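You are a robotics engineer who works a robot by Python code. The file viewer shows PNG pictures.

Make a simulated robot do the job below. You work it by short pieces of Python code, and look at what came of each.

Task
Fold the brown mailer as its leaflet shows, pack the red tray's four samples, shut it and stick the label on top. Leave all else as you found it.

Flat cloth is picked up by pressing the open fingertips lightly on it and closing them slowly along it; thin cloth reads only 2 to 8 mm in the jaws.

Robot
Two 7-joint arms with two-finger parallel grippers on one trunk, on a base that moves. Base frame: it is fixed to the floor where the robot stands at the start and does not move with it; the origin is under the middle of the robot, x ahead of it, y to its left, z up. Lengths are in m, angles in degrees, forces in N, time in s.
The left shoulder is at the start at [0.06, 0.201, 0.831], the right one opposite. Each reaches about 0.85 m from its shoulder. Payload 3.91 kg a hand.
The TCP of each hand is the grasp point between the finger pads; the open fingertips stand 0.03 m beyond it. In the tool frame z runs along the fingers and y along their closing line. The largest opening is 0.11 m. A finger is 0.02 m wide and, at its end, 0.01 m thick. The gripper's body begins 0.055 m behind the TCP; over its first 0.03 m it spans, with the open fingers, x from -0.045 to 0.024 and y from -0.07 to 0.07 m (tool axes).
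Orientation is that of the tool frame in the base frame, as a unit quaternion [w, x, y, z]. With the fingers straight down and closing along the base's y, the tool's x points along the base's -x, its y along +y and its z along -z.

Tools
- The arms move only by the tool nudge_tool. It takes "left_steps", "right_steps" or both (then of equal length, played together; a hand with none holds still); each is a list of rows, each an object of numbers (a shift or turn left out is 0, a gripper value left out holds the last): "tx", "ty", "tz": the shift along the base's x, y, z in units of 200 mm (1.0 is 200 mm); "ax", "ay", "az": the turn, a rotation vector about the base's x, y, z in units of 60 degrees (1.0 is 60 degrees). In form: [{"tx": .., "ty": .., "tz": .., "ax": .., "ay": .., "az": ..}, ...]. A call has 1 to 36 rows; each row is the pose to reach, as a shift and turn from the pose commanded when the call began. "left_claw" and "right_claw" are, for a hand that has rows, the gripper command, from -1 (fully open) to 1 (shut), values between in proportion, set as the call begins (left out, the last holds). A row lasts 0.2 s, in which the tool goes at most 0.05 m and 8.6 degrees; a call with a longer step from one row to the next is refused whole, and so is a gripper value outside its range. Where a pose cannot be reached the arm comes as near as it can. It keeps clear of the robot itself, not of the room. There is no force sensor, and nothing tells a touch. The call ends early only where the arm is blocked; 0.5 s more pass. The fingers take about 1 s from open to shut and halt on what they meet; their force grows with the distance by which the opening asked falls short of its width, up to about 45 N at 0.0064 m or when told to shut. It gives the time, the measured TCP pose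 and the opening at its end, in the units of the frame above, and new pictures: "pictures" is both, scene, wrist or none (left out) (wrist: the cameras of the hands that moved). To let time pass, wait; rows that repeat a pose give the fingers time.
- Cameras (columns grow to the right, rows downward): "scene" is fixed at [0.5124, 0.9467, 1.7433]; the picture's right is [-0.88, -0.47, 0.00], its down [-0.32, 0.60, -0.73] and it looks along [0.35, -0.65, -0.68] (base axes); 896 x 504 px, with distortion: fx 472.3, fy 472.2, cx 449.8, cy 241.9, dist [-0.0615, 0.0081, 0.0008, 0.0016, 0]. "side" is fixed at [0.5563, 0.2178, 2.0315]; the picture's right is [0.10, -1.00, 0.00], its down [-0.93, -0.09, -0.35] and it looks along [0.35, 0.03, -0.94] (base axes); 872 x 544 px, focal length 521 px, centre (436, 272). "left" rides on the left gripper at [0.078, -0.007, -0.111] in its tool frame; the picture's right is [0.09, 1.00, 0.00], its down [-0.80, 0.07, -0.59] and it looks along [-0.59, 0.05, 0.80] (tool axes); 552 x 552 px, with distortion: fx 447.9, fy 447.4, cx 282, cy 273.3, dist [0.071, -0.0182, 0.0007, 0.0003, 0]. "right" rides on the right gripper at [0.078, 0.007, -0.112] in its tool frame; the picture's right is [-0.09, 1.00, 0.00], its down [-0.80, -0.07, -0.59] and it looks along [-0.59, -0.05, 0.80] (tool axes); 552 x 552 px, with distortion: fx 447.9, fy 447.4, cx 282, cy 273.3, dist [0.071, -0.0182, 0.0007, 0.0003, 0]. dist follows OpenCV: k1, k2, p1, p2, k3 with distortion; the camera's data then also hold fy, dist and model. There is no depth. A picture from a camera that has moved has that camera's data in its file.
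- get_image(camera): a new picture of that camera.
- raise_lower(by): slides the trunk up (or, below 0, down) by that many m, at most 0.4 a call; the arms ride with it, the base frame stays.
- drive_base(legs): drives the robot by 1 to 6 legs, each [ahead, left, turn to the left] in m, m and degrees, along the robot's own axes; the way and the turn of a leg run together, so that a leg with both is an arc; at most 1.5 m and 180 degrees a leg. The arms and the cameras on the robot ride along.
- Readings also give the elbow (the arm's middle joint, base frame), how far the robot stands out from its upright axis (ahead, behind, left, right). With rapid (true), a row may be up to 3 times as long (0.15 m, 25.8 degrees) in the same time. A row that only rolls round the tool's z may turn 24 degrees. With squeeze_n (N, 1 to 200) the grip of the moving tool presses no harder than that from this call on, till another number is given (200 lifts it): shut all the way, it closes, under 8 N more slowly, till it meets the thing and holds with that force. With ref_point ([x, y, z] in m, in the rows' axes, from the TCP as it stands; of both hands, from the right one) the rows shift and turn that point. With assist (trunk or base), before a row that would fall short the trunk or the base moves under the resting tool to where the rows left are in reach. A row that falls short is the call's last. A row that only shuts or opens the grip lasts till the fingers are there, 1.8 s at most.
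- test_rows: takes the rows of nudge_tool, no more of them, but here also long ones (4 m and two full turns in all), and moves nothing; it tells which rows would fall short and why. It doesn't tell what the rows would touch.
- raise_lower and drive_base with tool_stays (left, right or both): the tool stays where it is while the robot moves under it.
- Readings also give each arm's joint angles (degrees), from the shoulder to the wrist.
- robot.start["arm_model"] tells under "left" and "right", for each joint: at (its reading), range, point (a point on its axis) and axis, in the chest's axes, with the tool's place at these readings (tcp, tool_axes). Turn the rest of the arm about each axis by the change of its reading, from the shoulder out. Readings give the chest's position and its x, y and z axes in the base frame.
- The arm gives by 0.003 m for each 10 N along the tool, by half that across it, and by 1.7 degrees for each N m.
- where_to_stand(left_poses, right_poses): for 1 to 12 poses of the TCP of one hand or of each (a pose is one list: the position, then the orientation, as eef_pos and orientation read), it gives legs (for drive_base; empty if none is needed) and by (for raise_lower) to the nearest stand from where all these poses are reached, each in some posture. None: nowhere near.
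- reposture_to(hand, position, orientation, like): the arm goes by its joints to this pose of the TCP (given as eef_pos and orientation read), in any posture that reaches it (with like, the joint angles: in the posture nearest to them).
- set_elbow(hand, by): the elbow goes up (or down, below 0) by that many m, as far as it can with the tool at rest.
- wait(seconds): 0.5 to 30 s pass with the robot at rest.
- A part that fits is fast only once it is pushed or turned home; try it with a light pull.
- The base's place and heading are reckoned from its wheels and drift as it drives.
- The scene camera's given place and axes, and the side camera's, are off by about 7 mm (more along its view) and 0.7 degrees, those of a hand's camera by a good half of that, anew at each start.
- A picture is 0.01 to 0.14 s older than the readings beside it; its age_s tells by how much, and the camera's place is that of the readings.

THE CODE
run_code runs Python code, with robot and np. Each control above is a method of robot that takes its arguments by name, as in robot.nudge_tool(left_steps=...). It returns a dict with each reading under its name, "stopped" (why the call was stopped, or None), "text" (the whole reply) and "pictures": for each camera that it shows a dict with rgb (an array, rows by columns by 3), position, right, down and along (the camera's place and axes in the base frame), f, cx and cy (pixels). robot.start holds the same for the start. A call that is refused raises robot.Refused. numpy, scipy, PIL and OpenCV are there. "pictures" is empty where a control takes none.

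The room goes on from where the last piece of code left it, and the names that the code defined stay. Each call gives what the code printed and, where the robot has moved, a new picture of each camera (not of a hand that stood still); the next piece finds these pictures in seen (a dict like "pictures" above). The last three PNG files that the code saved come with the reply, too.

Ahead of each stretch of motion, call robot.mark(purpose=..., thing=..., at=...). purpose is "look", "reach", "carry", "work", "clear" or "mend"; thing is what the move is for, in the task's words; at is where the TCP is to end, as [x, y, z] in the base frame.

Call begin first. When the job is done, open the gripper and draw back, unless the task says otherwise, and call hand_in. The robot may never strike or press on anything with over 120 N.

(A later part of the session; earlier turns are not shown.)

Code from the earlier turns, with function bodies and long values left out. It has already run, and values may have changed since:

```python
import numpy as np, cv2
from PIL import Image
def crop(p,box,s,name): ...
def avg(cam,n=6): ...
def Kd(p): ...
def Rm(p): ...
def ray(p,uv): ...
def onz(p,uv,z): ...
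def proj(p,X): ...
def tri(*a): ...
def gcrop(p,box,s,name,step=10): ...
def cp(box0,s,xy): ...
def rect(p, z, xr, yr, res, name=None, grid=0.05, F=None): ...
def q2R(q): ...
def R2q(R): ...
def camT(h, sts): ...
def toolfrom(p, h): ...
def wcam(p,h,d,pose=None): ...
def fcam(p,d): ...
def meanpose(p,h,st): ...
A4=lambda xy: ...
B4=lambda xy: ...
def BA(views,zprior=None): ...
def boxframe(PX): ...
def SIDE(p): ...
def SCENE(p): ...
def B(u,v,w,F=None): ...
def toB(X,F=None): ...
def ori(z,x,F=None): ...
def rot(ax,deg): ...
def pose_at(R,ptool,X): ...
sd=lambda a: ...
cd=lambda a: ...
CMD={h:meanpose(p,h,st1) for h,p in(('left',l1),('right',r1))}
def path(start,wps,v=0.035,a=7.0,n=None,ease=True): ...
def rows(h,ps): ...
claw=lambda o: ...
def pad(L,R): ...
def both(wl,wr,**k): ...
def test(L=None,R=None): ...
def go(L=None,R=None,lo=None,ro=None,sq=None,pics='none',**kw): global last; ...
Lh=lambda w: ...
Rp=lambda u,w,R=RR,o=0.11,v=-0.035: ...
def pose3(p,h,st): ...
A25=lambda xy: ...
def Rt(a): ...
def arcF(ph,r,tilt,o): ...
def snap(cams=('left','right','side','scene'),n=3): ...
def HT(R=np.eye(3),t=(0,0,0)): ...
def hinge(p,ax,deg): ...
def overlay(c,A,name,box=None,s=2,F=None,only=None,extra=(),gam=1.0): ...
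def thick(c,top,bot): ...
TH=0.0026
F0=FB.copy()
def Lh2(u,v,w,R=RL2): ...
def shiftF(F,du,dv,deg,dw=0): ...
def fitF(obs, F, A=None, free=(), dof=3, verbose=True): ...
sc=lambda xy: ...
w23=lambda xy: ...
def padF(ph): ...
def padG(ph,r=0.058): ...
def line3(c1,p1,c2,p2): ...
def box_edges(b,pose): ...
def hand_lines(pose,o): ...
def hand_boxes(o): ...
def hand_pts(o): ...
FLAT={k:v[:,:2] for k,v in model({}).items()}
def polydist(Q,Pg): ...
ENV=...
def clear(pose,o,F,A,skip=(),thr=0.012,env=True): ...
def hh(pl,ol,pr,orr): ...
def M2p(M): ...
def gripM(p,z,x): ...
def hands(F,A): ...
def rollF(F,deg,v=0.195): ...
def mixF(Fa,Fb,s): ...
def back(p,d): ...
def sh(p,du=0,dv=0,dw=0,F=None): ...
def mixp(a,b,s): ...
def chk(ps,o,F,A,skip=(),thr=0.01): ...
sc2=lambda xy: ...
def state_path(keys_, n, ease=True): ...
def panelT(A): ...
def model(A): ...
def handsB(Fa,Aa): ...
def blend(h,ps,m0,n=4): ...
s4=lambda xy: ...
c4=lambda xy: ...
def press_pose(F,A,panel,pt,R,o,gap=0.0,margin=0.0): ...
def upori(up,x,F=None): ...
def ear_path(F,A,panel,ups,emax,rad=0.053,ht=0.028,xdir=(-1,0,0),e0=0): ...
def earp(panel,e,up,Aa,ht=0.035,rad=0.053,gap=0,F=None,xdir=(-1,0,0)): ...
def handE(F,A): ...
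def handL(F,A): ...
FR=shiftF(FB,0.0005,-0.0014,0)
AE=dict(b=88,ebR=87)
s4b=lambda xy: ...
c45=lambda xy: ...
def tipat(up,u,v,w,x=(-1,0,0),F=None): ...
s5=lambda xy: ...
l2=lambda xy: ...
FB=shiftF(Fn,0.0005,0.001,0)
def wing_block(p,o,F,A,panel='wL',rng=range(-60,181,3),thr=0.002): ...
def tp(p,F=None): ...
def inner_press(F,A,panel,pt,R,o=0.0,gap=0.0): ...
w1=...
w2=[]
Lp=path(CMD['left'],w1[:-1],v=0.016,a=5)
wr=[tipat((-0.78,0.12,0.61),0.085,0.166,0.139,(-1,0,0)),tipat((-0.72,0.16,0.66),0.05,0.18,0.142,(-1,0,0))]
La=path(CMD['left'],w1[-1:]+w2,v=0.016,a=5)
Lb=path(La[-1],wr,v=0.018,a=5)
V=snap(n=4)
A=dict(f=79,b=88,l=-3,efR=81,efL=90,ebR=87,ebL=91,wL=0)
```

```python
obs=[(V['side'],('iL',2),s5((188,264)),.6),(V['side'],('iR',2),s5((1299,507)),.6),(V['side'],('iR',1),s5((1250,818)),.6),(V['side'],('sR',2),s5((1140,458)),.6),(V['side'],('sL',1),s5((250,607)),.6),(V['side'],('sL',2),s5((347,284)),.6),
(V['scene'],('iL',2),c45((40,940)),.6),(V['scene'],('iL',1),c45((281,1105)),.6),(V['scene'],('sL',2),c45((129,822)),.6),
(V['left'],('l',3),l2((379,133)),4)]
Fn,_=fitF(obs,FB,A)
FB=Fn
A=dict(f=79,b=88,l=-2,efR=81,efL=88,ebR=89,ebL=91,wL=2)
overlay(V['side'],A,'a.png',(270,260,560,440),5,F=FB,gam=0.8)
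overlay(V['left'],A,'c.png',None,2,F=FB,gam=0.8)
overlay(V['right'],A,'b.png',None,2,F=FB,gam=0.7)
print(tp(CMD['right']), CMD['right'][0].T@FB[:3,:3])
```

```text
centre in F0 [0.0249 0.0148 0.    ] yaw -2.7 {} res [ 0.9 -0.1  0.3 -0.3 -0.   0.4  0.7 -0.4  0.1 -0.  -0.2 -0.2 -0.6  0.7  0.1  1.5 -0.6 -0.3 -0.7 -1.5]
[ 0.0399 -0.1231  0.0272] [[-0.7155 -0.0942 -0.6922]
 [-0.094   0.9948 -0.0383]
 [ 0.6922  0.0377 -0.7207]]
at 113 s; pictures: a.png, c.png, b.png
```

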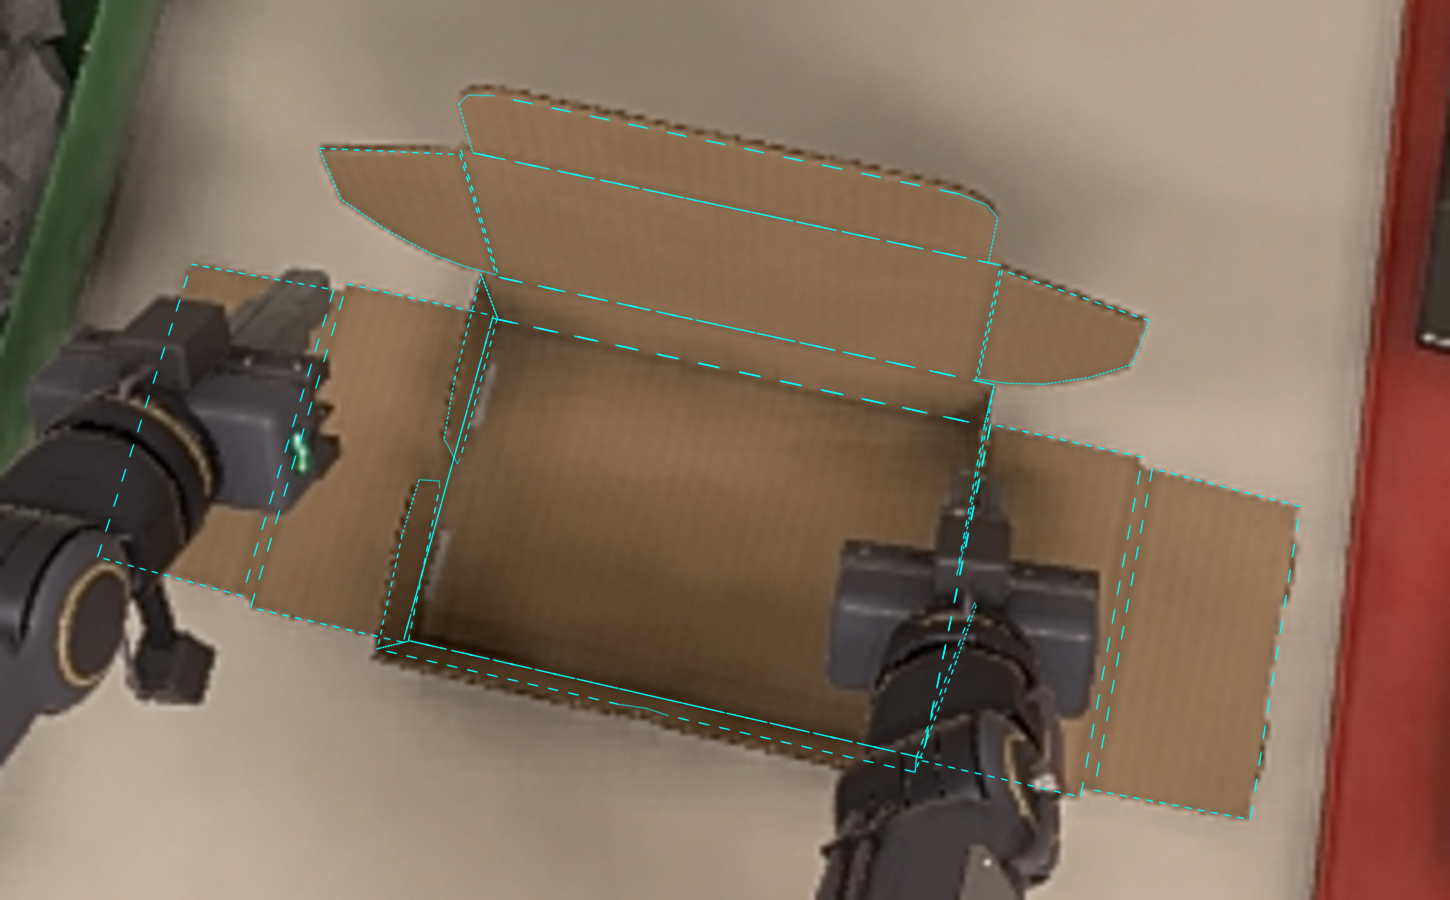

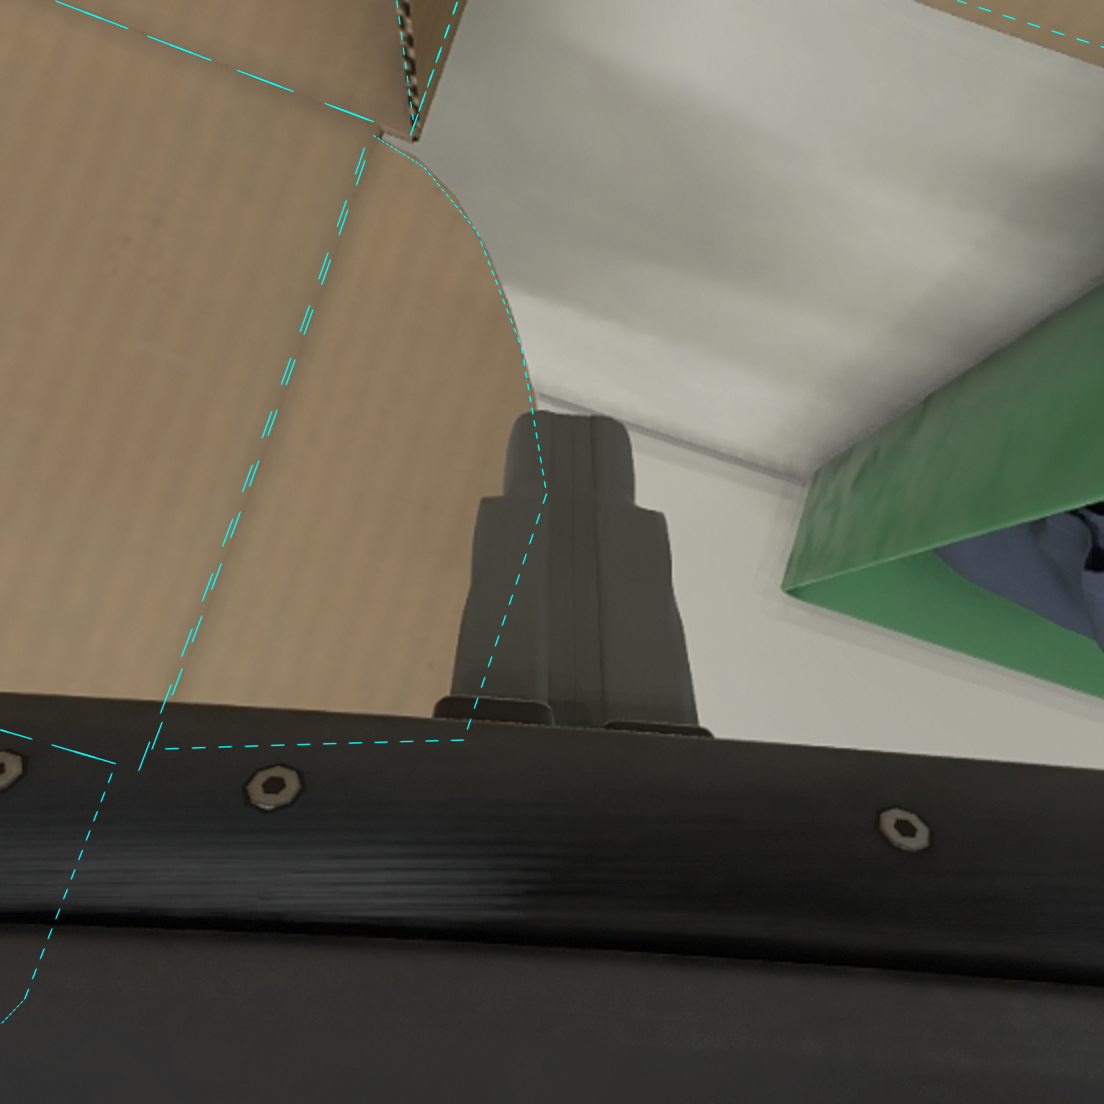

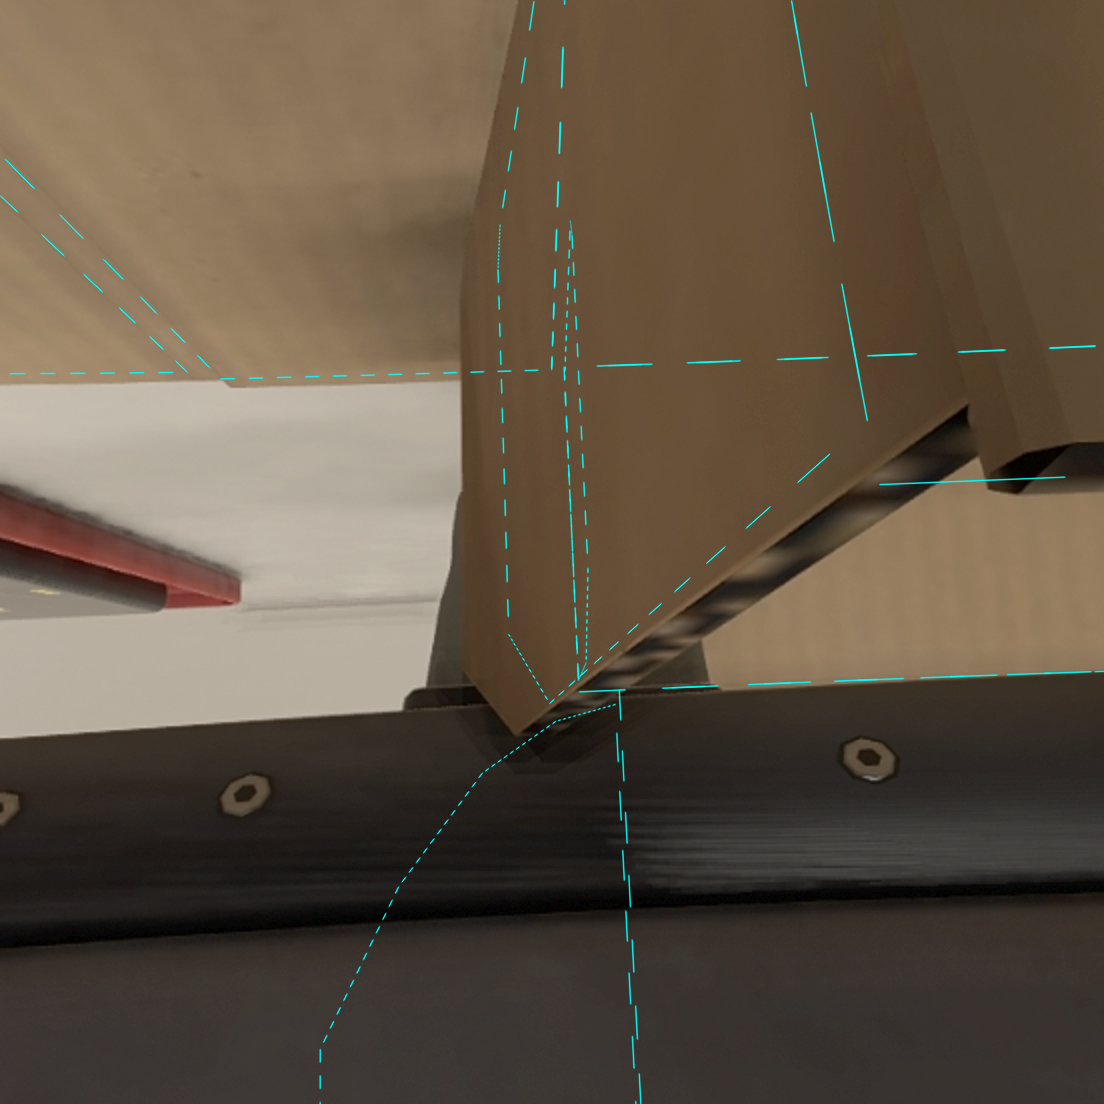

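```python
def fin2d(o,s):
    P=np.array([(0,0.03),(0.007,0.03),(0.01,0.026),(0.01,0.003),(0.014,0.003),(0.014,-0.02),(0.017,-0.056),(0,-0.056),(0,0.03)]); Q=[]
    for a,b in zip(P,P[1:]): Q+=list(a+(b-a)*np.linspace(0,1,int(np.linalg.norm(b-a)/0.0005)+2)[:,None])
    Q=np.array(Q); return np.c_[np.zeros(len(Q)),s*(Q[:,0]+o/2),Q[:,1]]
def sideR(sv,al,be=0,F=None): return upori((-np.tan(np.radians(be)),sv*np.sin(np.radians(al)),np.cos(np.radians(al))),(-1,0,0),F)
def flap_pose(F,sv,th,ph,al,o,r,u=0.005,be=0,gap=0.0):
    n_='L' if sv>0 else 'R'; M=F@panelT({'s'+n_:th,'i'+n_:ph})['i'+n_]; R=sideR(sv,al,be); Q=fin2d(o,-sv)
    X=M[:3,:3]@np.array([u,sv*(0.203+r),-TH])+M[:3,3]; t=X-R@np.array([0,-sv*(o/2+0.004),0.029])
    G=np.linalg.inv(M); Y=(Q@R.T+t)@G[:3,:3].T+G[:3,3]; ins=(Y[:,1]*sv>=0.2)&(Y[:,1]*sv<=0.2748)
    return (R,t-M[:3,2]*((Y[ins,2]+TH).max()+gap))
def draw2d(items,name,sv=1,vr=(0.02,0.40),zr=(-0.01,0.24),s=3200):
    im=np.full((int((zr[1]-zr[0])*s),int((vr[1]-vr[0])*s),3),255,np.uint8); px=lambda Y:np.c_[(Y[:,1]*sv-vr[0])*s,(zr[1]-Y[:,2])*s].round().astype(np.int32)
    n_='L' if sv>0 else 'R'
    for k,b in ENV.items():
        c=np.array([(0.03,b[1][i],b[2][j]) for i,j in((0,0),(0,1),(1,1),(1,0))]); cv2.polylines(im,[px(toB(c@F0[:3,:3].T+F0[:3,3]))],True,(120,120,120),1)
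    for i,(F,A_,p,o) in enumerate(items):
        col=[(255,0,0),(0,150,0),(0,0,255),(200,120,0),(160,0,160),(0,150,150),(0,0,0)][i%7]; T=panelT(A_)
        pts=[F@T[k]@np.array([0,sv*v,0,1]) for k,v in(('base',0),('base',.1235),('s'+n_,.1975),('i'+n_,.203),('i'+n_,.2748))]
        cv2.polylines(im,[px(toB(np.array(pts)[:,:3]))],False,col,2,cv2.LINE_AA)
        if p is not None:
            for Q in(fin2d(o,1),fin2d(o,-1),np.array([(0,-.07,-.056),(0,.07,-.056),(0,.07,-.1),(0,-.07,-.1)])): cv2.polylines(im,[px(toB(Q@p[0].T+p[1]))],True,col,1,cv2.LINE_AA)
    Image.fromarray(im).save(name)
pR0=handE(FR,AE)
def handR(rho,dw=0): 
    M=rollF(FB,rho,-0.1235)@np.linalg.inv(FB)@HT(*pR0); p=M2p(M); return sh(p,dw=dw)
print(np.round((handR(-2.3,-0.0008)[1]-CMD['right'][1])*1000,1))
it=[]
for rho,th,al,r in((16,0,32,0.045),(11,16,31,0.042),(5,33,30,0.039),(0,48,30,0.036)):
    F=rollF(FB,rho,-0.1235); p=flap_pose(F,1,th,0,al,0,r,be=5); it.append((F,dict(sL=th),p,0)); print(rho,th,tp(p),clear(p,0,F,dict(A,sL=th),skip=('iL',),thr=0.025))
draw2d(it,'a.png')
it=[]
for th,ph,al,o,r in((59,0,30,.055,0.034),(75,5,30,.055,0.033),(90,15,30,.055,0.032),(90,55,29,.055,0.035),(90,90,25,.055,0.038),(90,120,15,.055,0.045)):
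    p=flap_pose(FB,1,th,ph,al,o,r); it.append((FB,dict(sL=th,iL=ph),p,o)); print(th,ph,tp(p),clear(p,o,FB,dict(A,sL=th,iL=ph),skip=('iL',),thr=0.025))
draw2d(it,'b.png',vr=(0.0,0.3))
```

```text
[0.1 0.  0. ]
16 0 [0.0051 0.2468 0.0608] {'body/bin': 13}
11 16 [0.0051 0.2445 0.0701] {'body/bin': 24}
5 33 [0.0051 0.235  0.0707] {}
0 48 [0.0051 0.2189 0.0693] {'body/bin': 25}
59 0 [0.005  0.2201 0.0738] {}
75 5 [0.005  0.1835 0.0915] {}
90 15 [0.005  0.1465 0.0952] {}
90 55 [0.005  0.1216 0.086 ] {'tipp/efL': 23, 'tipp/sL': 20}
90 90 [0.005  0.1097 0.0689] {'tipp/efL': 13, 'tipp/ebL': 13, 'tipp/sL': 9, 'finp/sL': 21}
90 120 [0.005  0.1069 0.0504] {'tipp/efL': 10, 'tipp/ebL': 11, 'tipp/sL': 7, 'finp/efL': 18, 'finp/ebL': 20, 'finp/sL': 14}
at 113 s; pictures: a.png, b.png
```

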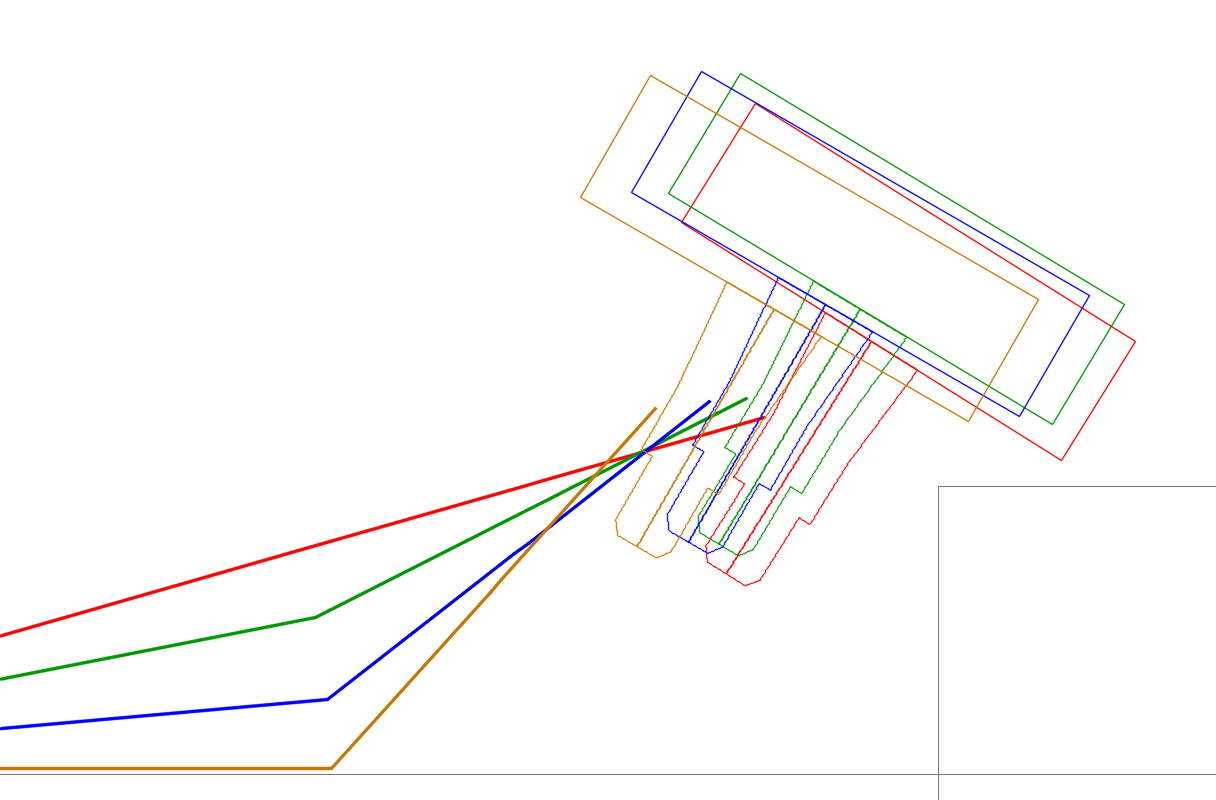

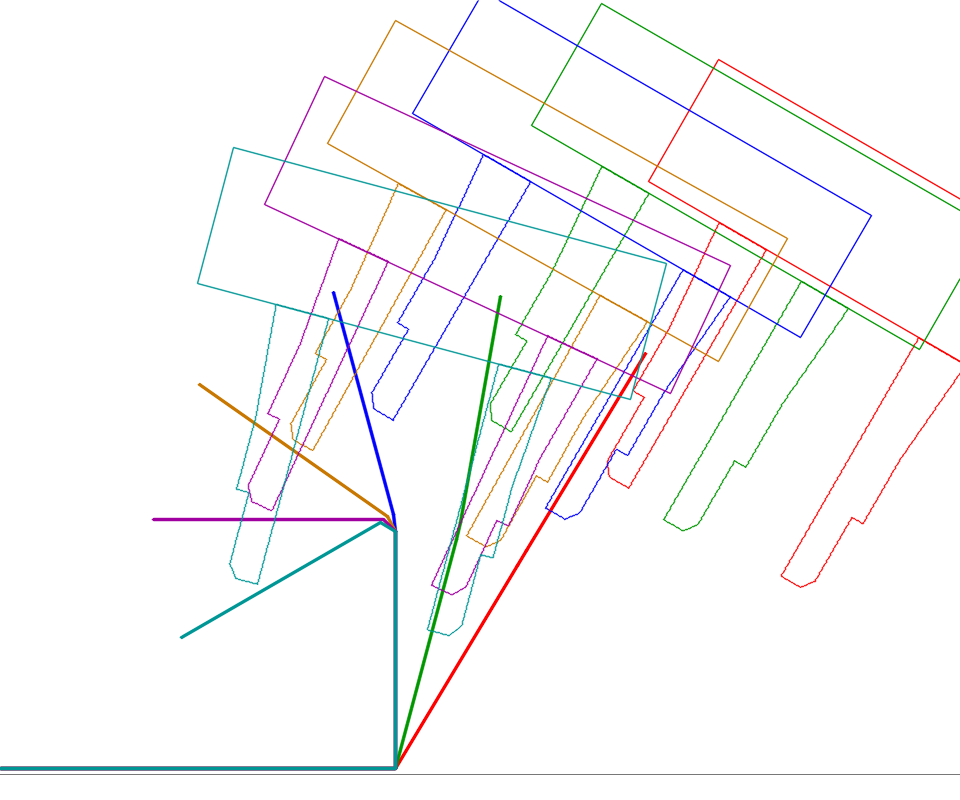

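```python
def tipS(sv,al,be,u,v,w,F=None): return pose_at(sideR(sv,al,be,F),(0,0,0.03),B(u,sv*v,w,F))
wl=[tipS(1,20,28,0.028,0.255,0.152),tipS(1,31,7,0.006,0.299,0.122),tipS(1,32,5,0.005,0.266,0.068)]
Lp=path(CMD['left'],wl,v=0.025,a=6); n=len(Lp)
rh=np.r_[np.interp(np.linspace(0,1,n-3)[1:],[0,.15,.85,1],[-2.3,-0.8,14.5,16]),[16]*4]
Rp=[handR(x,-0.0005) for x in rh]
test(Lp,Rp)
for p,x in zip(Lp,rh):
    c=clear(p,0,rollF(FB,max(x,0),-0.1235),A,thr=0.018)
    if c: print(round(x,1),tp(p),c)
print(clear(Rp[-1],0.003,None,None,thr=0.03))
robot.mark(purpose='reach',thing='left side flap of the mailer',at=Lp[-1][1].tolist())
r=go(Lp,Rp)
V=snap(n=4)
F=rollF(FB,15,-0.1235); A2=dict(A,sR=15)
overlay(V['side'],A2,'a.png',(270,260,560,440),5,F=F,gam=0.8)
overlay(V['scene'],A2,'b.png',(370,190,570,450),4.5,F=F,gam=0.8)
overlay(V['left'],A2,'c.png',None,2,F=F,gam=0.8)
```

```text
12 rows: every row is in reach
16.0 [0.0046 0.2868 0.0953] {'tipp/bin': 16}
16.0 [0.0048 0.2735 0.077 ] {'finp/bin': 12, 'tipm/iL': 18, 'finm/iL': 14}
16.0 [0.005 0.266 0.068] {'finp/bin': 13, 'tipm/iL': 17, 'finm/iL': 10}
{'tipp/table': 22, 'tipm/table': 18}
left B [0.0015 0.2836 0.0972] err mm [-0.8  1.7  3.9] deg [-0.3 -0.2  0.1] open 0.0001 q [43.7, 35.9, 27.9, 76.3, -3.3, 71.8, -21.3]
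right B [ 0.0195 -0.1392  0.0475] err mm [0.3 1.4 1.2] deg [-0.5 -0.   0.2] open 0.0017 q [-47.2, 43.7, -37.9, 123.4, -13.3, -22.9, 36.9]
t 116.8 chest [0.2845, 0.2623, 0.9792]
at 117 s; pictures: scene, right, left, side, a.png, b.png, c.png
```

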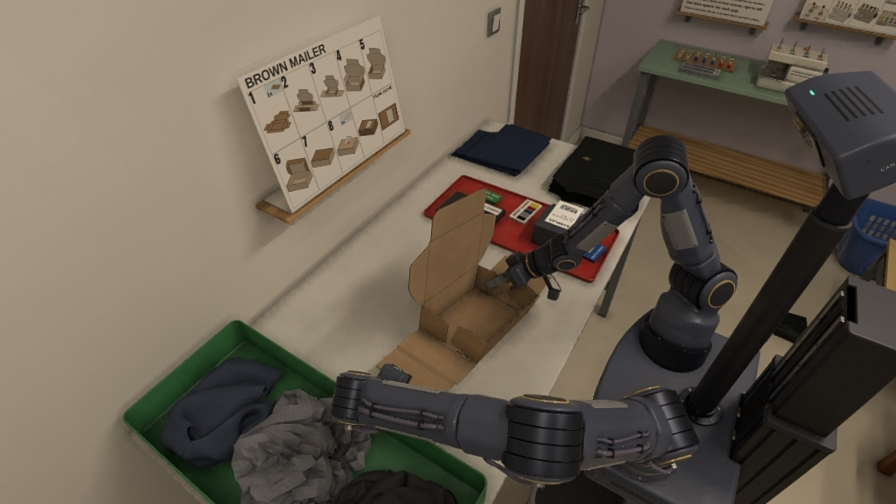

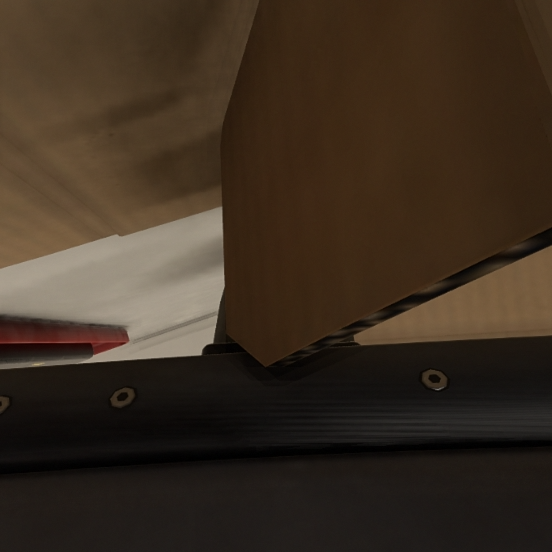

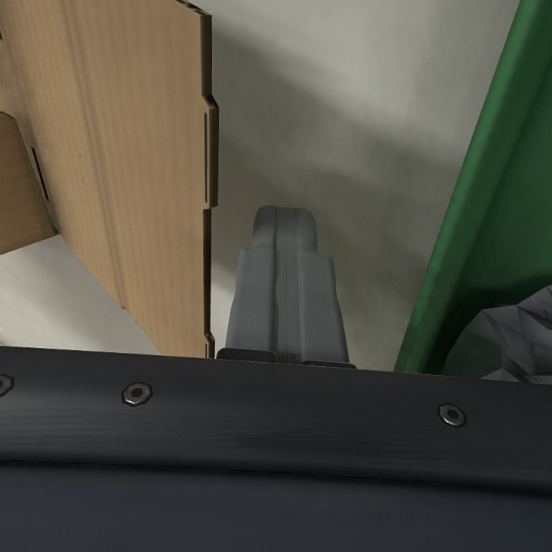

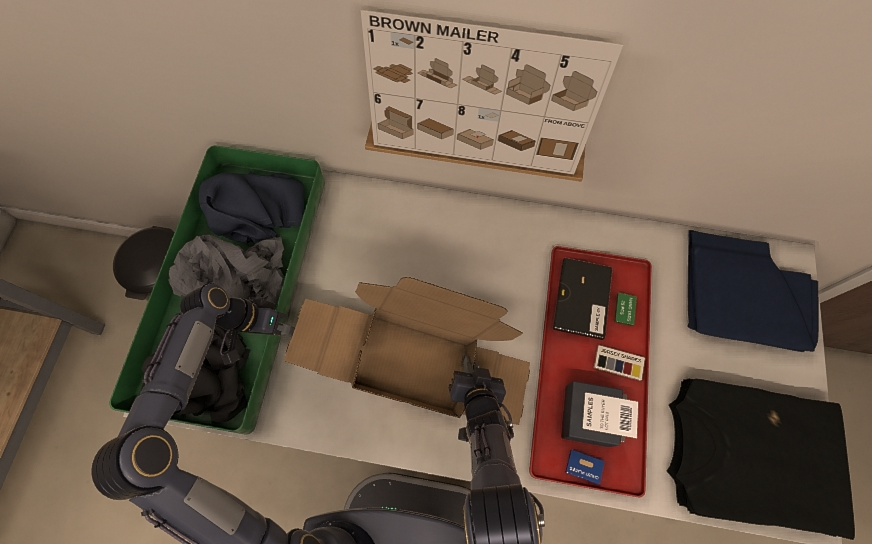

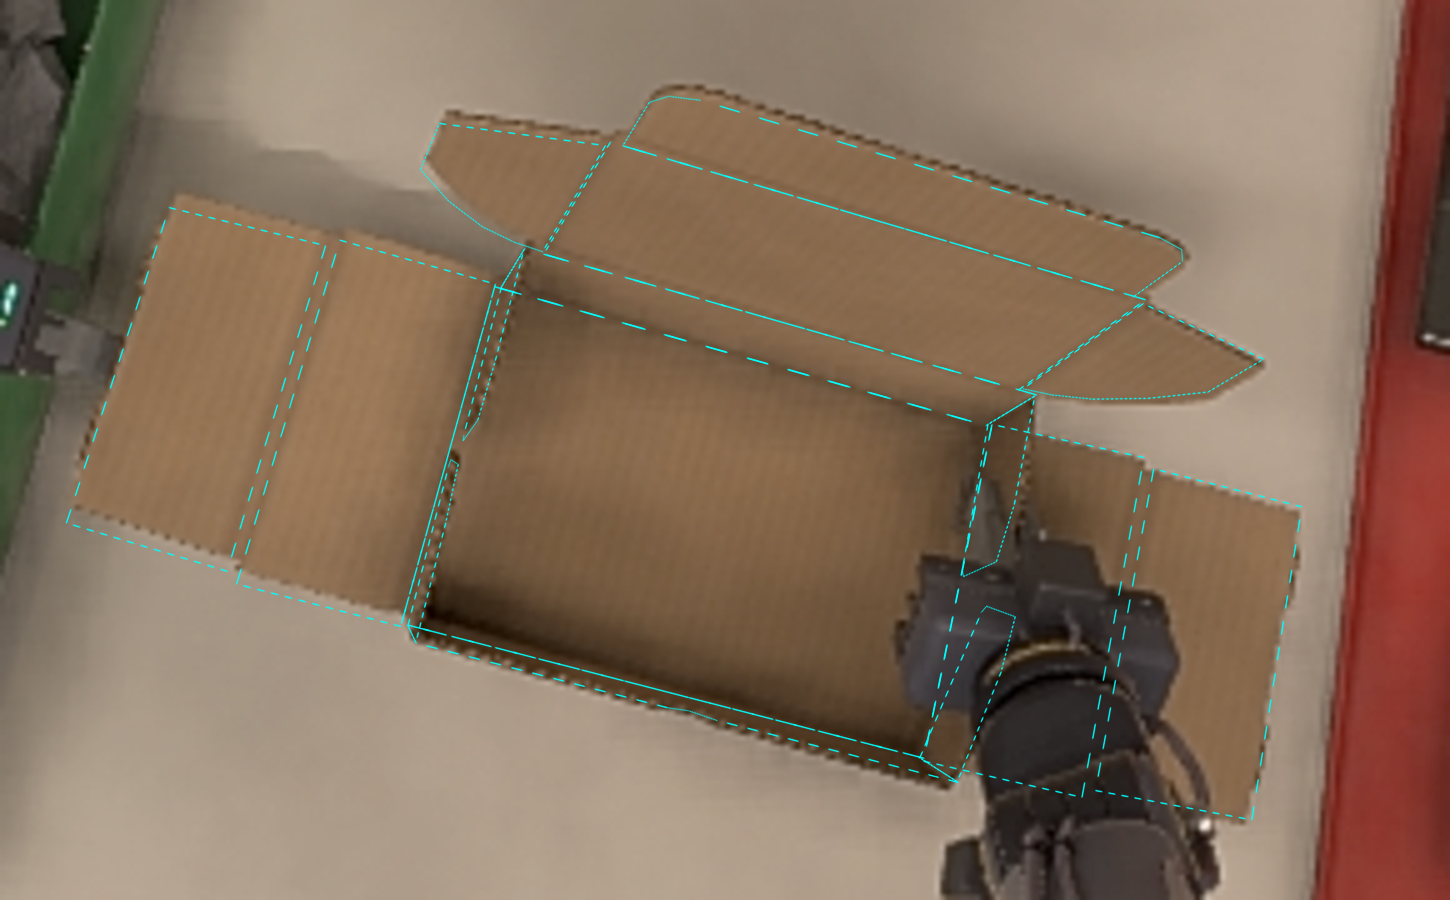

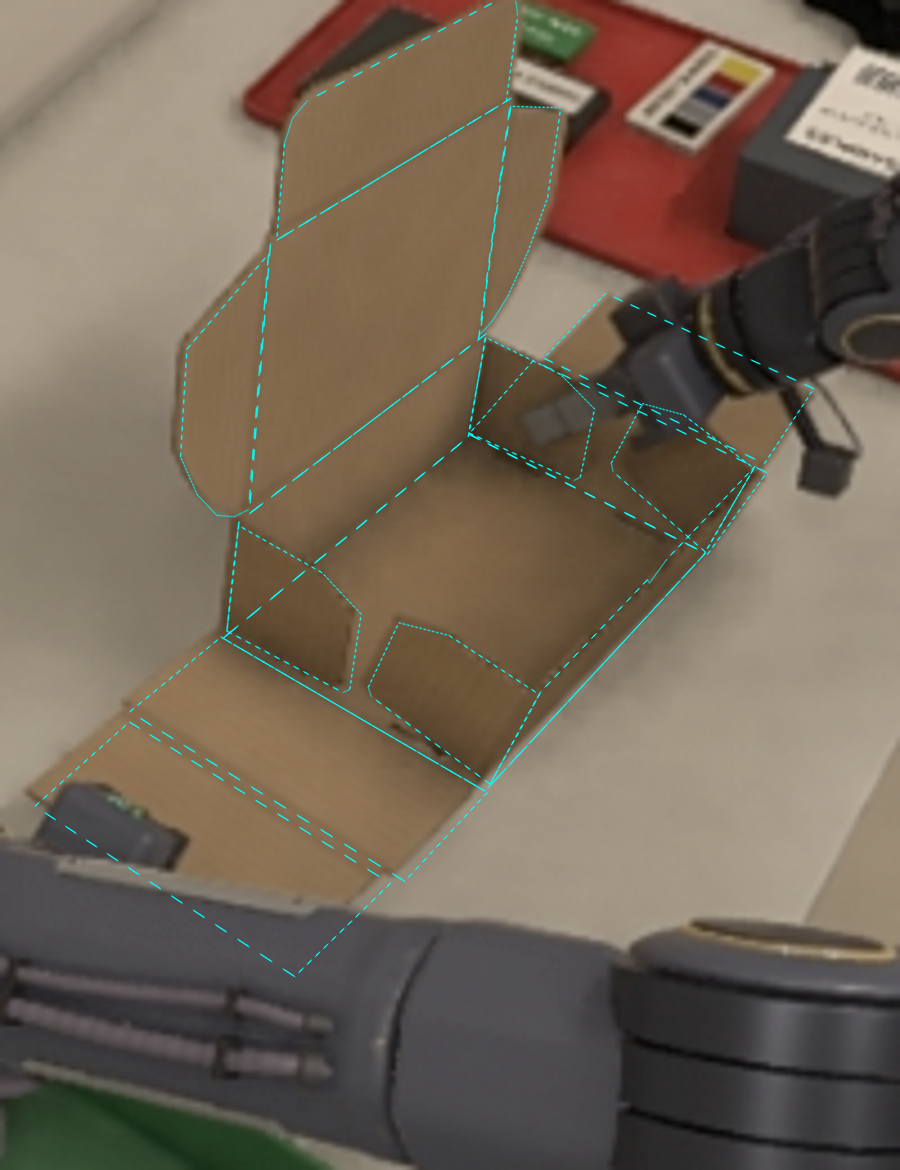

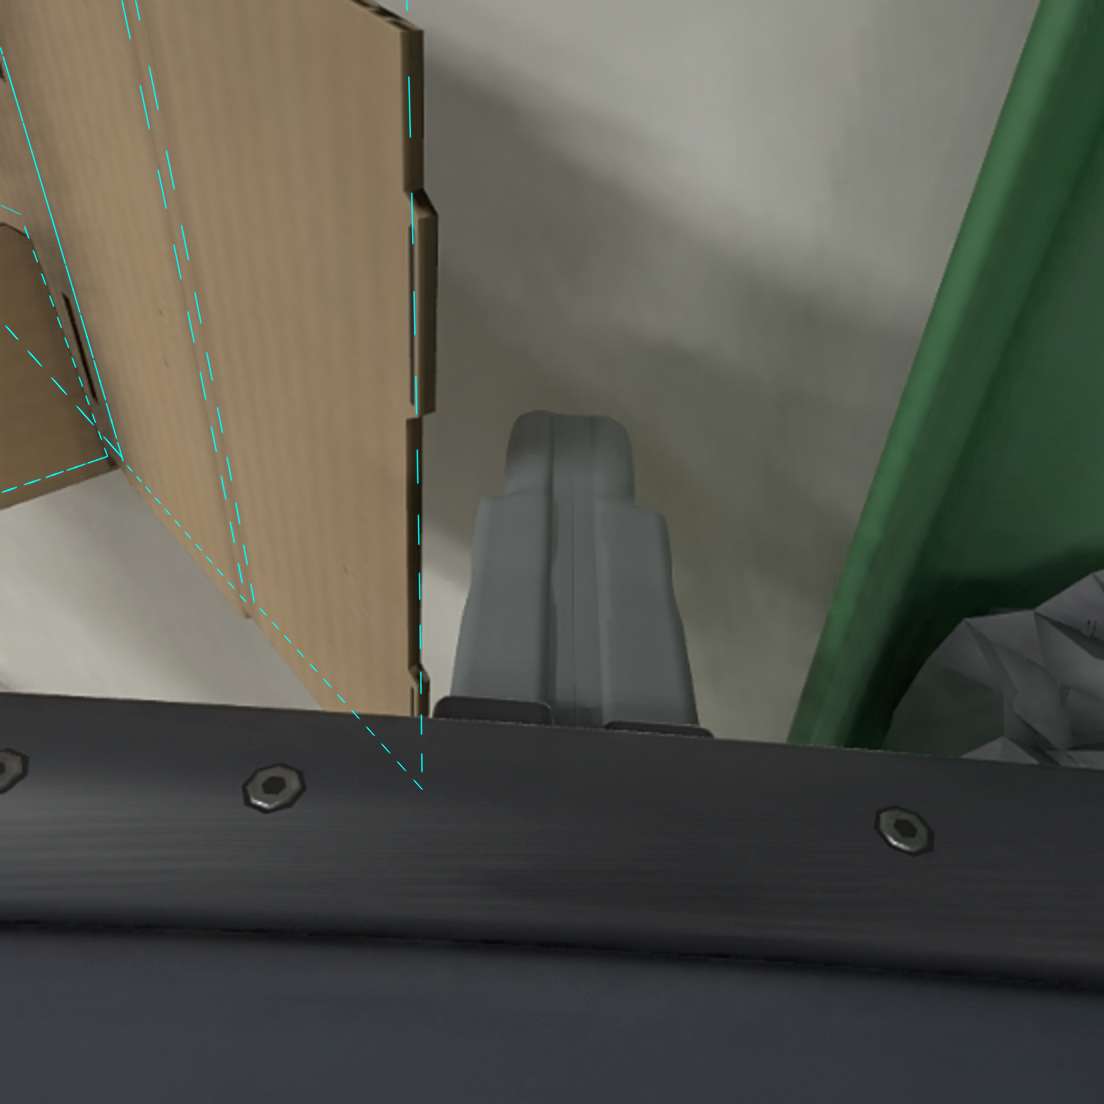

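```python
FA=FB.copy()
def handR(rho,dw=0): 
    M=rollF(FA,rho,-0.1235)@np.linalg.inv(FA)@HT(*pR0); return sh(M2p(M),dw=dw)
FB=FB@hinge((0.079,-0.1207,0),(0,0,1),-0.8)
ks=[(15,0,32,0.05),(11,15,31,0.045),(5,33,30,0.04),(0,48,30,0.036)]
Lp=[];Rp=[]
for s_ in(0.0,0.1,0.24,0.4,0.56,0.72,0.86,0.96,1.0):
    rho,th,al,rr=[np.interp(s_,[0,.27,.67,1],[k[i] for k in ks]) for i in range(4)]
    Lp.append(sh(flap_pose(rollF(FB,rho,-0.1235),1,th,0,al,0,rr,be=5*(1-s_),gap=0.004*(1-s_)),dw=-0.002)); Rp.append(handR(16-18.3*s_,-0.0008))
print([tp(p) for p in Lp]); test(Lp,Rp)
robot.mark(purpose='work',thing='left side flap of the mailer, raised',at=Lp[-1][1].tolist())
r=go(Lp,Rp)
V=snap(n=4)
A2=dict(A,sL=48)
overlay(V['side'],A2,'a.png',(270,260,560,440),5,F=FB,gam=0.8)
overlay(V['scene'],A2,'b.png',(370,190,570,450),4.5,F=FB,gam=0.8)
overlay(V['left'],A2,'c.png',None,2,F=FB,gam=0.8)
```

```text
[array([0.0051, 0.2529, 0.0532]), array([0.0051, 0.2521, 0.0582]), array([0.0051, 0.2493, 0.0644]), array([0.0051, 0.2457, 0.067 ]), array([0.005 , 0.2407, 0.0682]), array([0.005 , 0.2342, 0.0686]), array([0.005 , 0.2271, 0.0684]), array([0.005 , 0.2213, 0.0677]), array([0.005 , 0.2189, 0.0673])]
9 rows: every row is in reach
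left B [0.0055 0.2335 0.0959] err mm [ 0.5 -0.5  2.6] deg [-0.4 -0.2  0.1] open 0.0001 q [36.0, 37.3, 26.5, 76.8, -6.4, 73.1, -14.9]
right B [ 0.02   -0.1248  0.0516] err mm [0.7 0.3 2.8] deg [ 1.5 -0.  -0.3] open 0.0023 q [-65.5, 54.3, -51.0, 118.6, -3.4, -9.1, 33.2]
t 119.0 chest [0.2846, 0.2623, 0.9792]
at 119 s; pictures: scene, right, left, side, a.png, b.png, c.png
```

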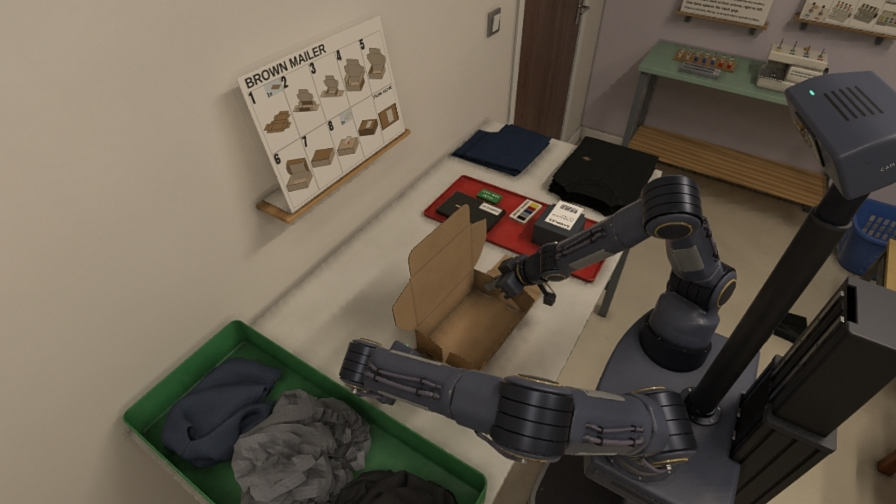

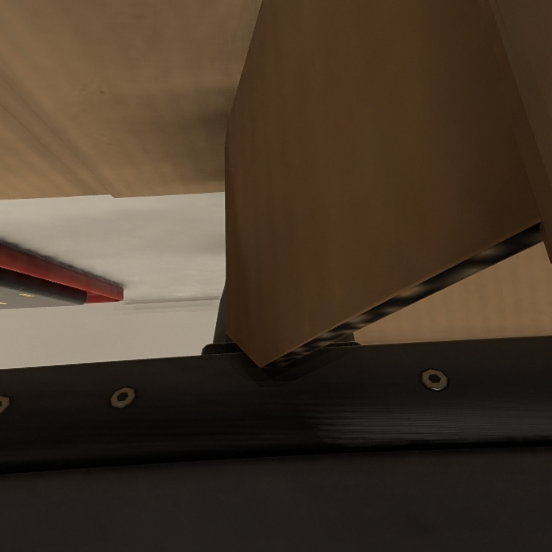

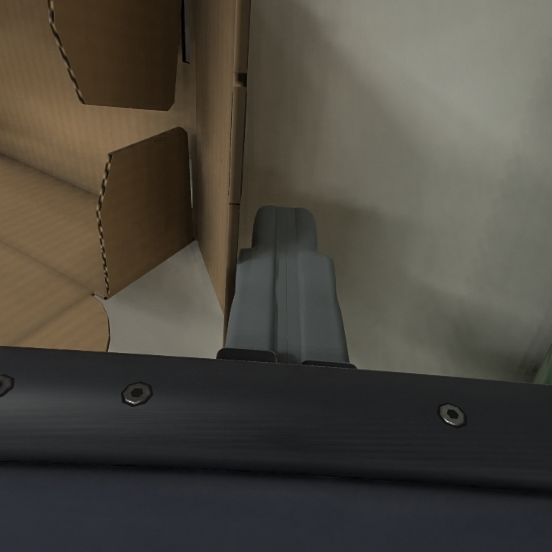

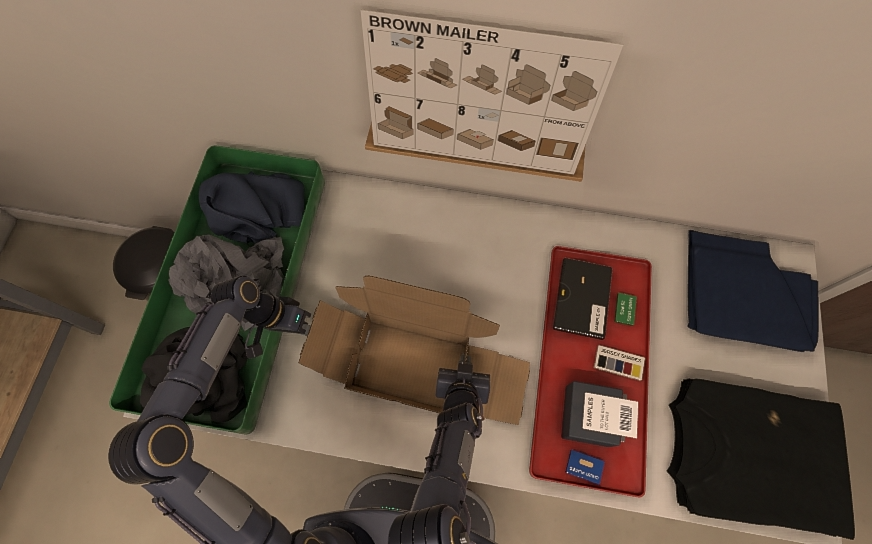

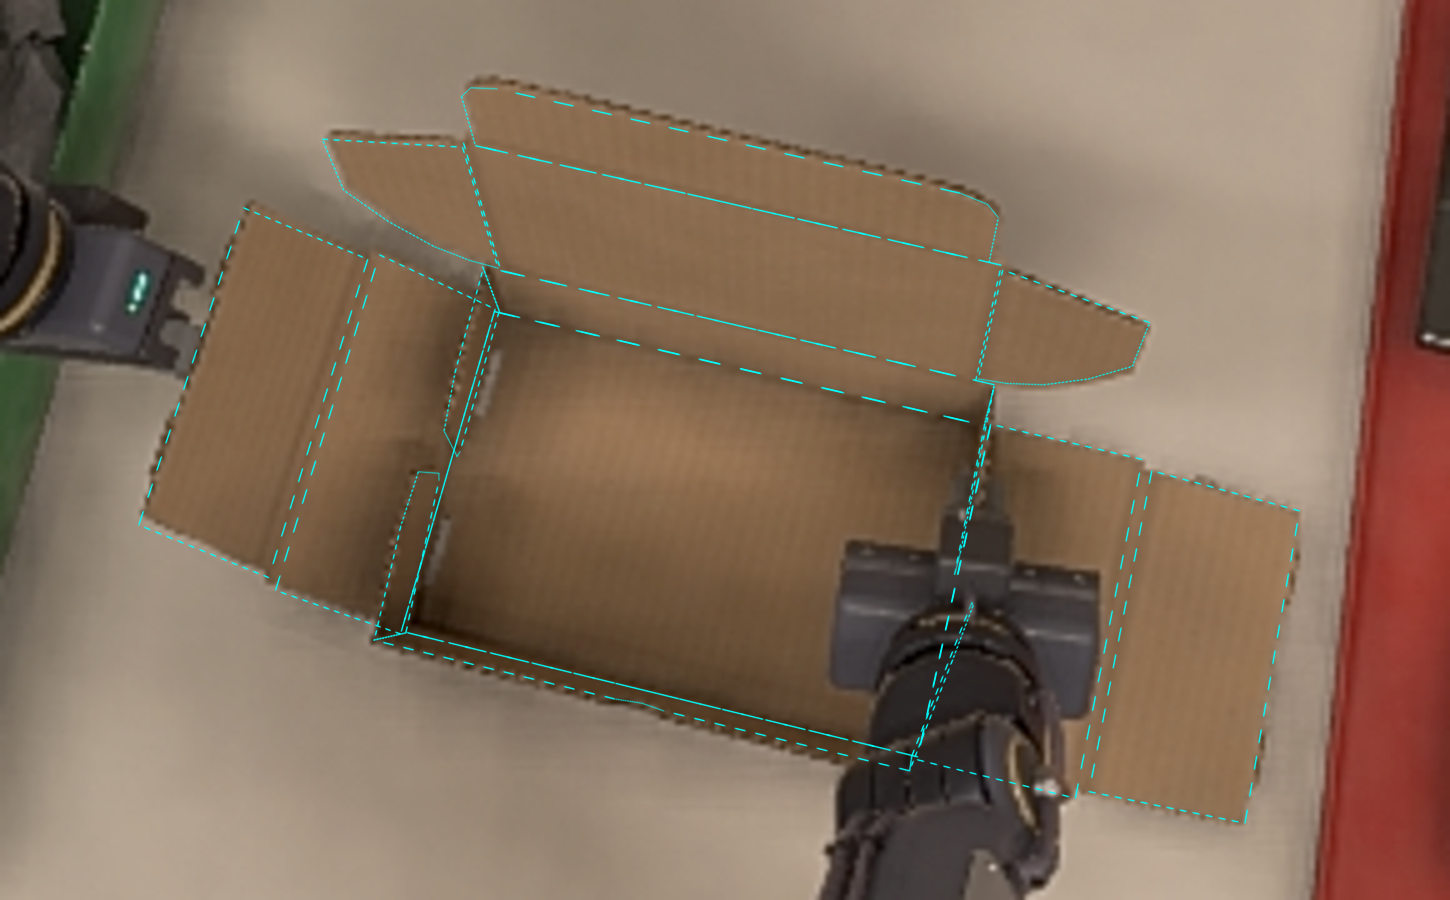

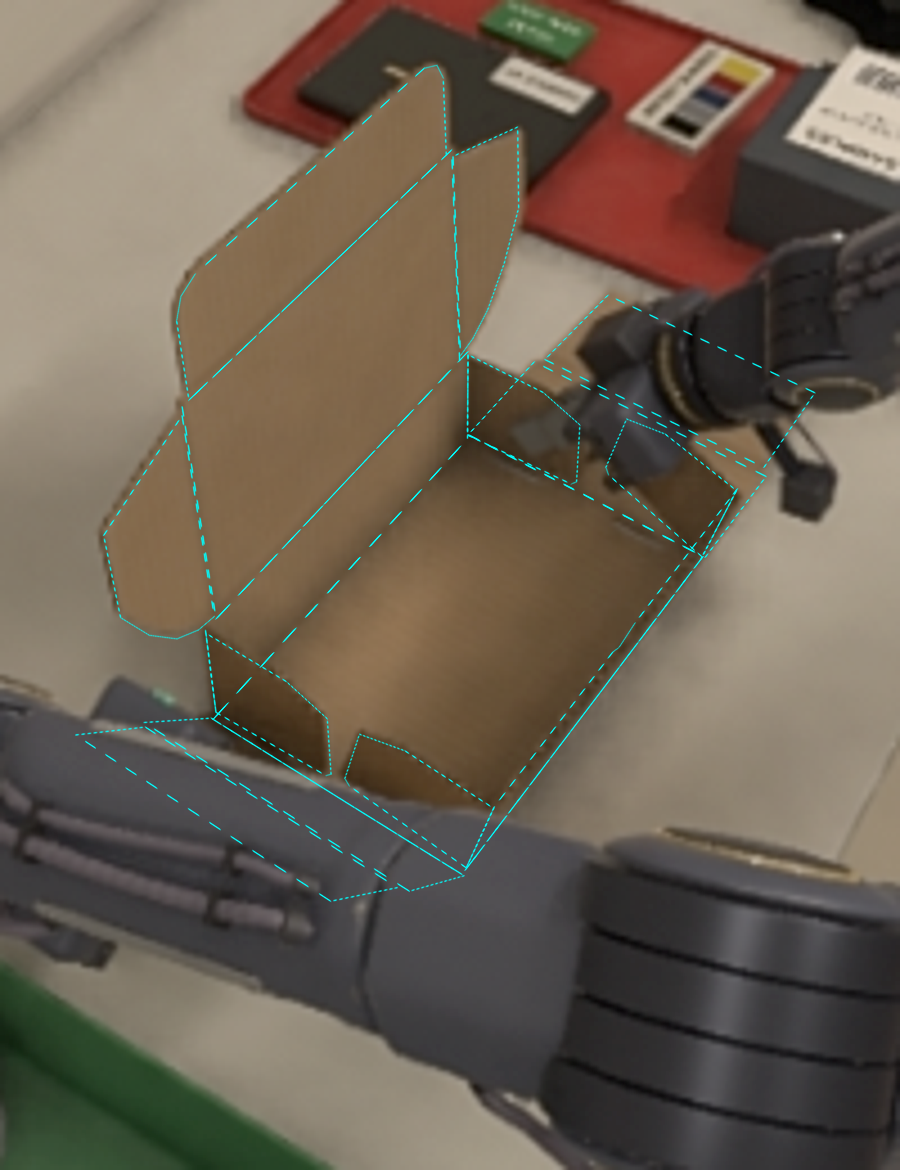

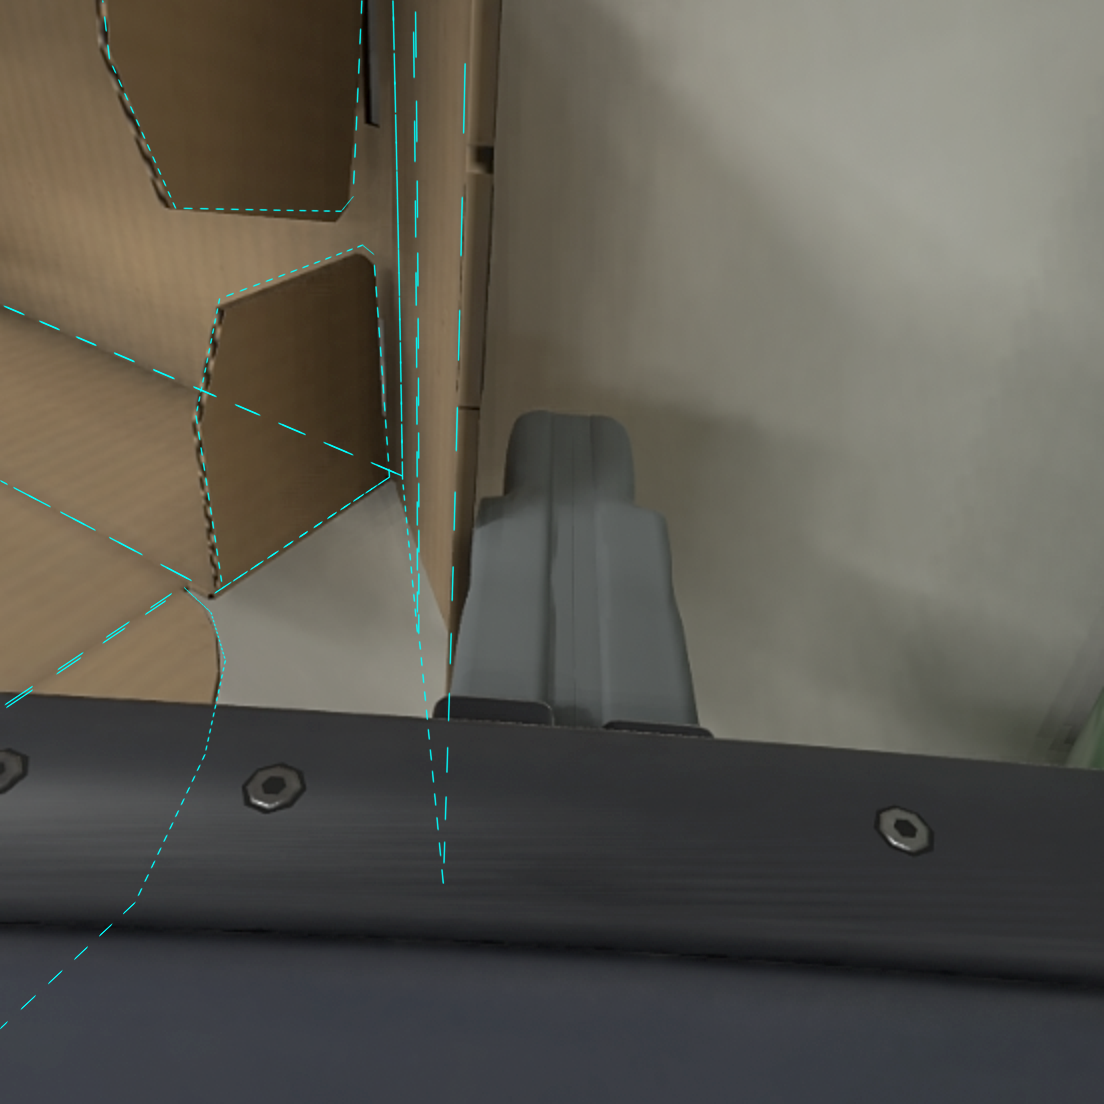

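```python
FB=shiftF(FB,0.001,-0.0005,0)
oW=0.053
ks=[(61,0,30,0.034),(68,2,30,0.034),(78,6,30,0.033),(88,15,30,0.032),(90,35,30,0.033),(90,55,29,0.035)]
wl=[sh(flap_pose(FB,1,th,ph,al,oW,rr,u=0.008),dw=-0.002) for th,ph,al,rr in ks]
Lp=path(CMD['left'],wl,v=0.012,a=5); test(Lp)
robot.mark(purpose='work',thing='left side wall of the mailer, folded over the ears',at=Lp[-1][1].tolist())
r=go(Lp,lo=oW)
V=snap(n=4)
A2=dict(A,sL=90,iL=55,f=80)
overlay(V['side'],A2,'a.png',(270,260,560,440),5,F=FB,gam=0.8)
overlay(V['scene'],A2,'b.png',(370,190,570,450),4.5,F=FB,gam=0.8)
overlay(V['left'],A2,'c.png',None,2,F=FB,gam=0.8)
```

```text
12 rows: every row is in reach
left B [0.0085 0.1371 0.114 ] err mm [0.5 1.9 3.3] deg [-0.3  0.3  0.1] open 0.0535 q [26.6, 34.9, 28.7, 84.8, -7.6, 66.1, -1.9]
right B [ 0.0188 -0.1242  0.0517] err mm [0.5 0.3 2.9] deg [ 1.4  0.1 -0.5] open 0.0023 q [-65.5, 54.5, -51.0, 118.5, -3.3, -9.1, 33.2]
t 121.9 chest [0.2857, 0.262, 0.9798]
at 122 s; pictures: scene, left, side, a.png, b.png, c.png
```

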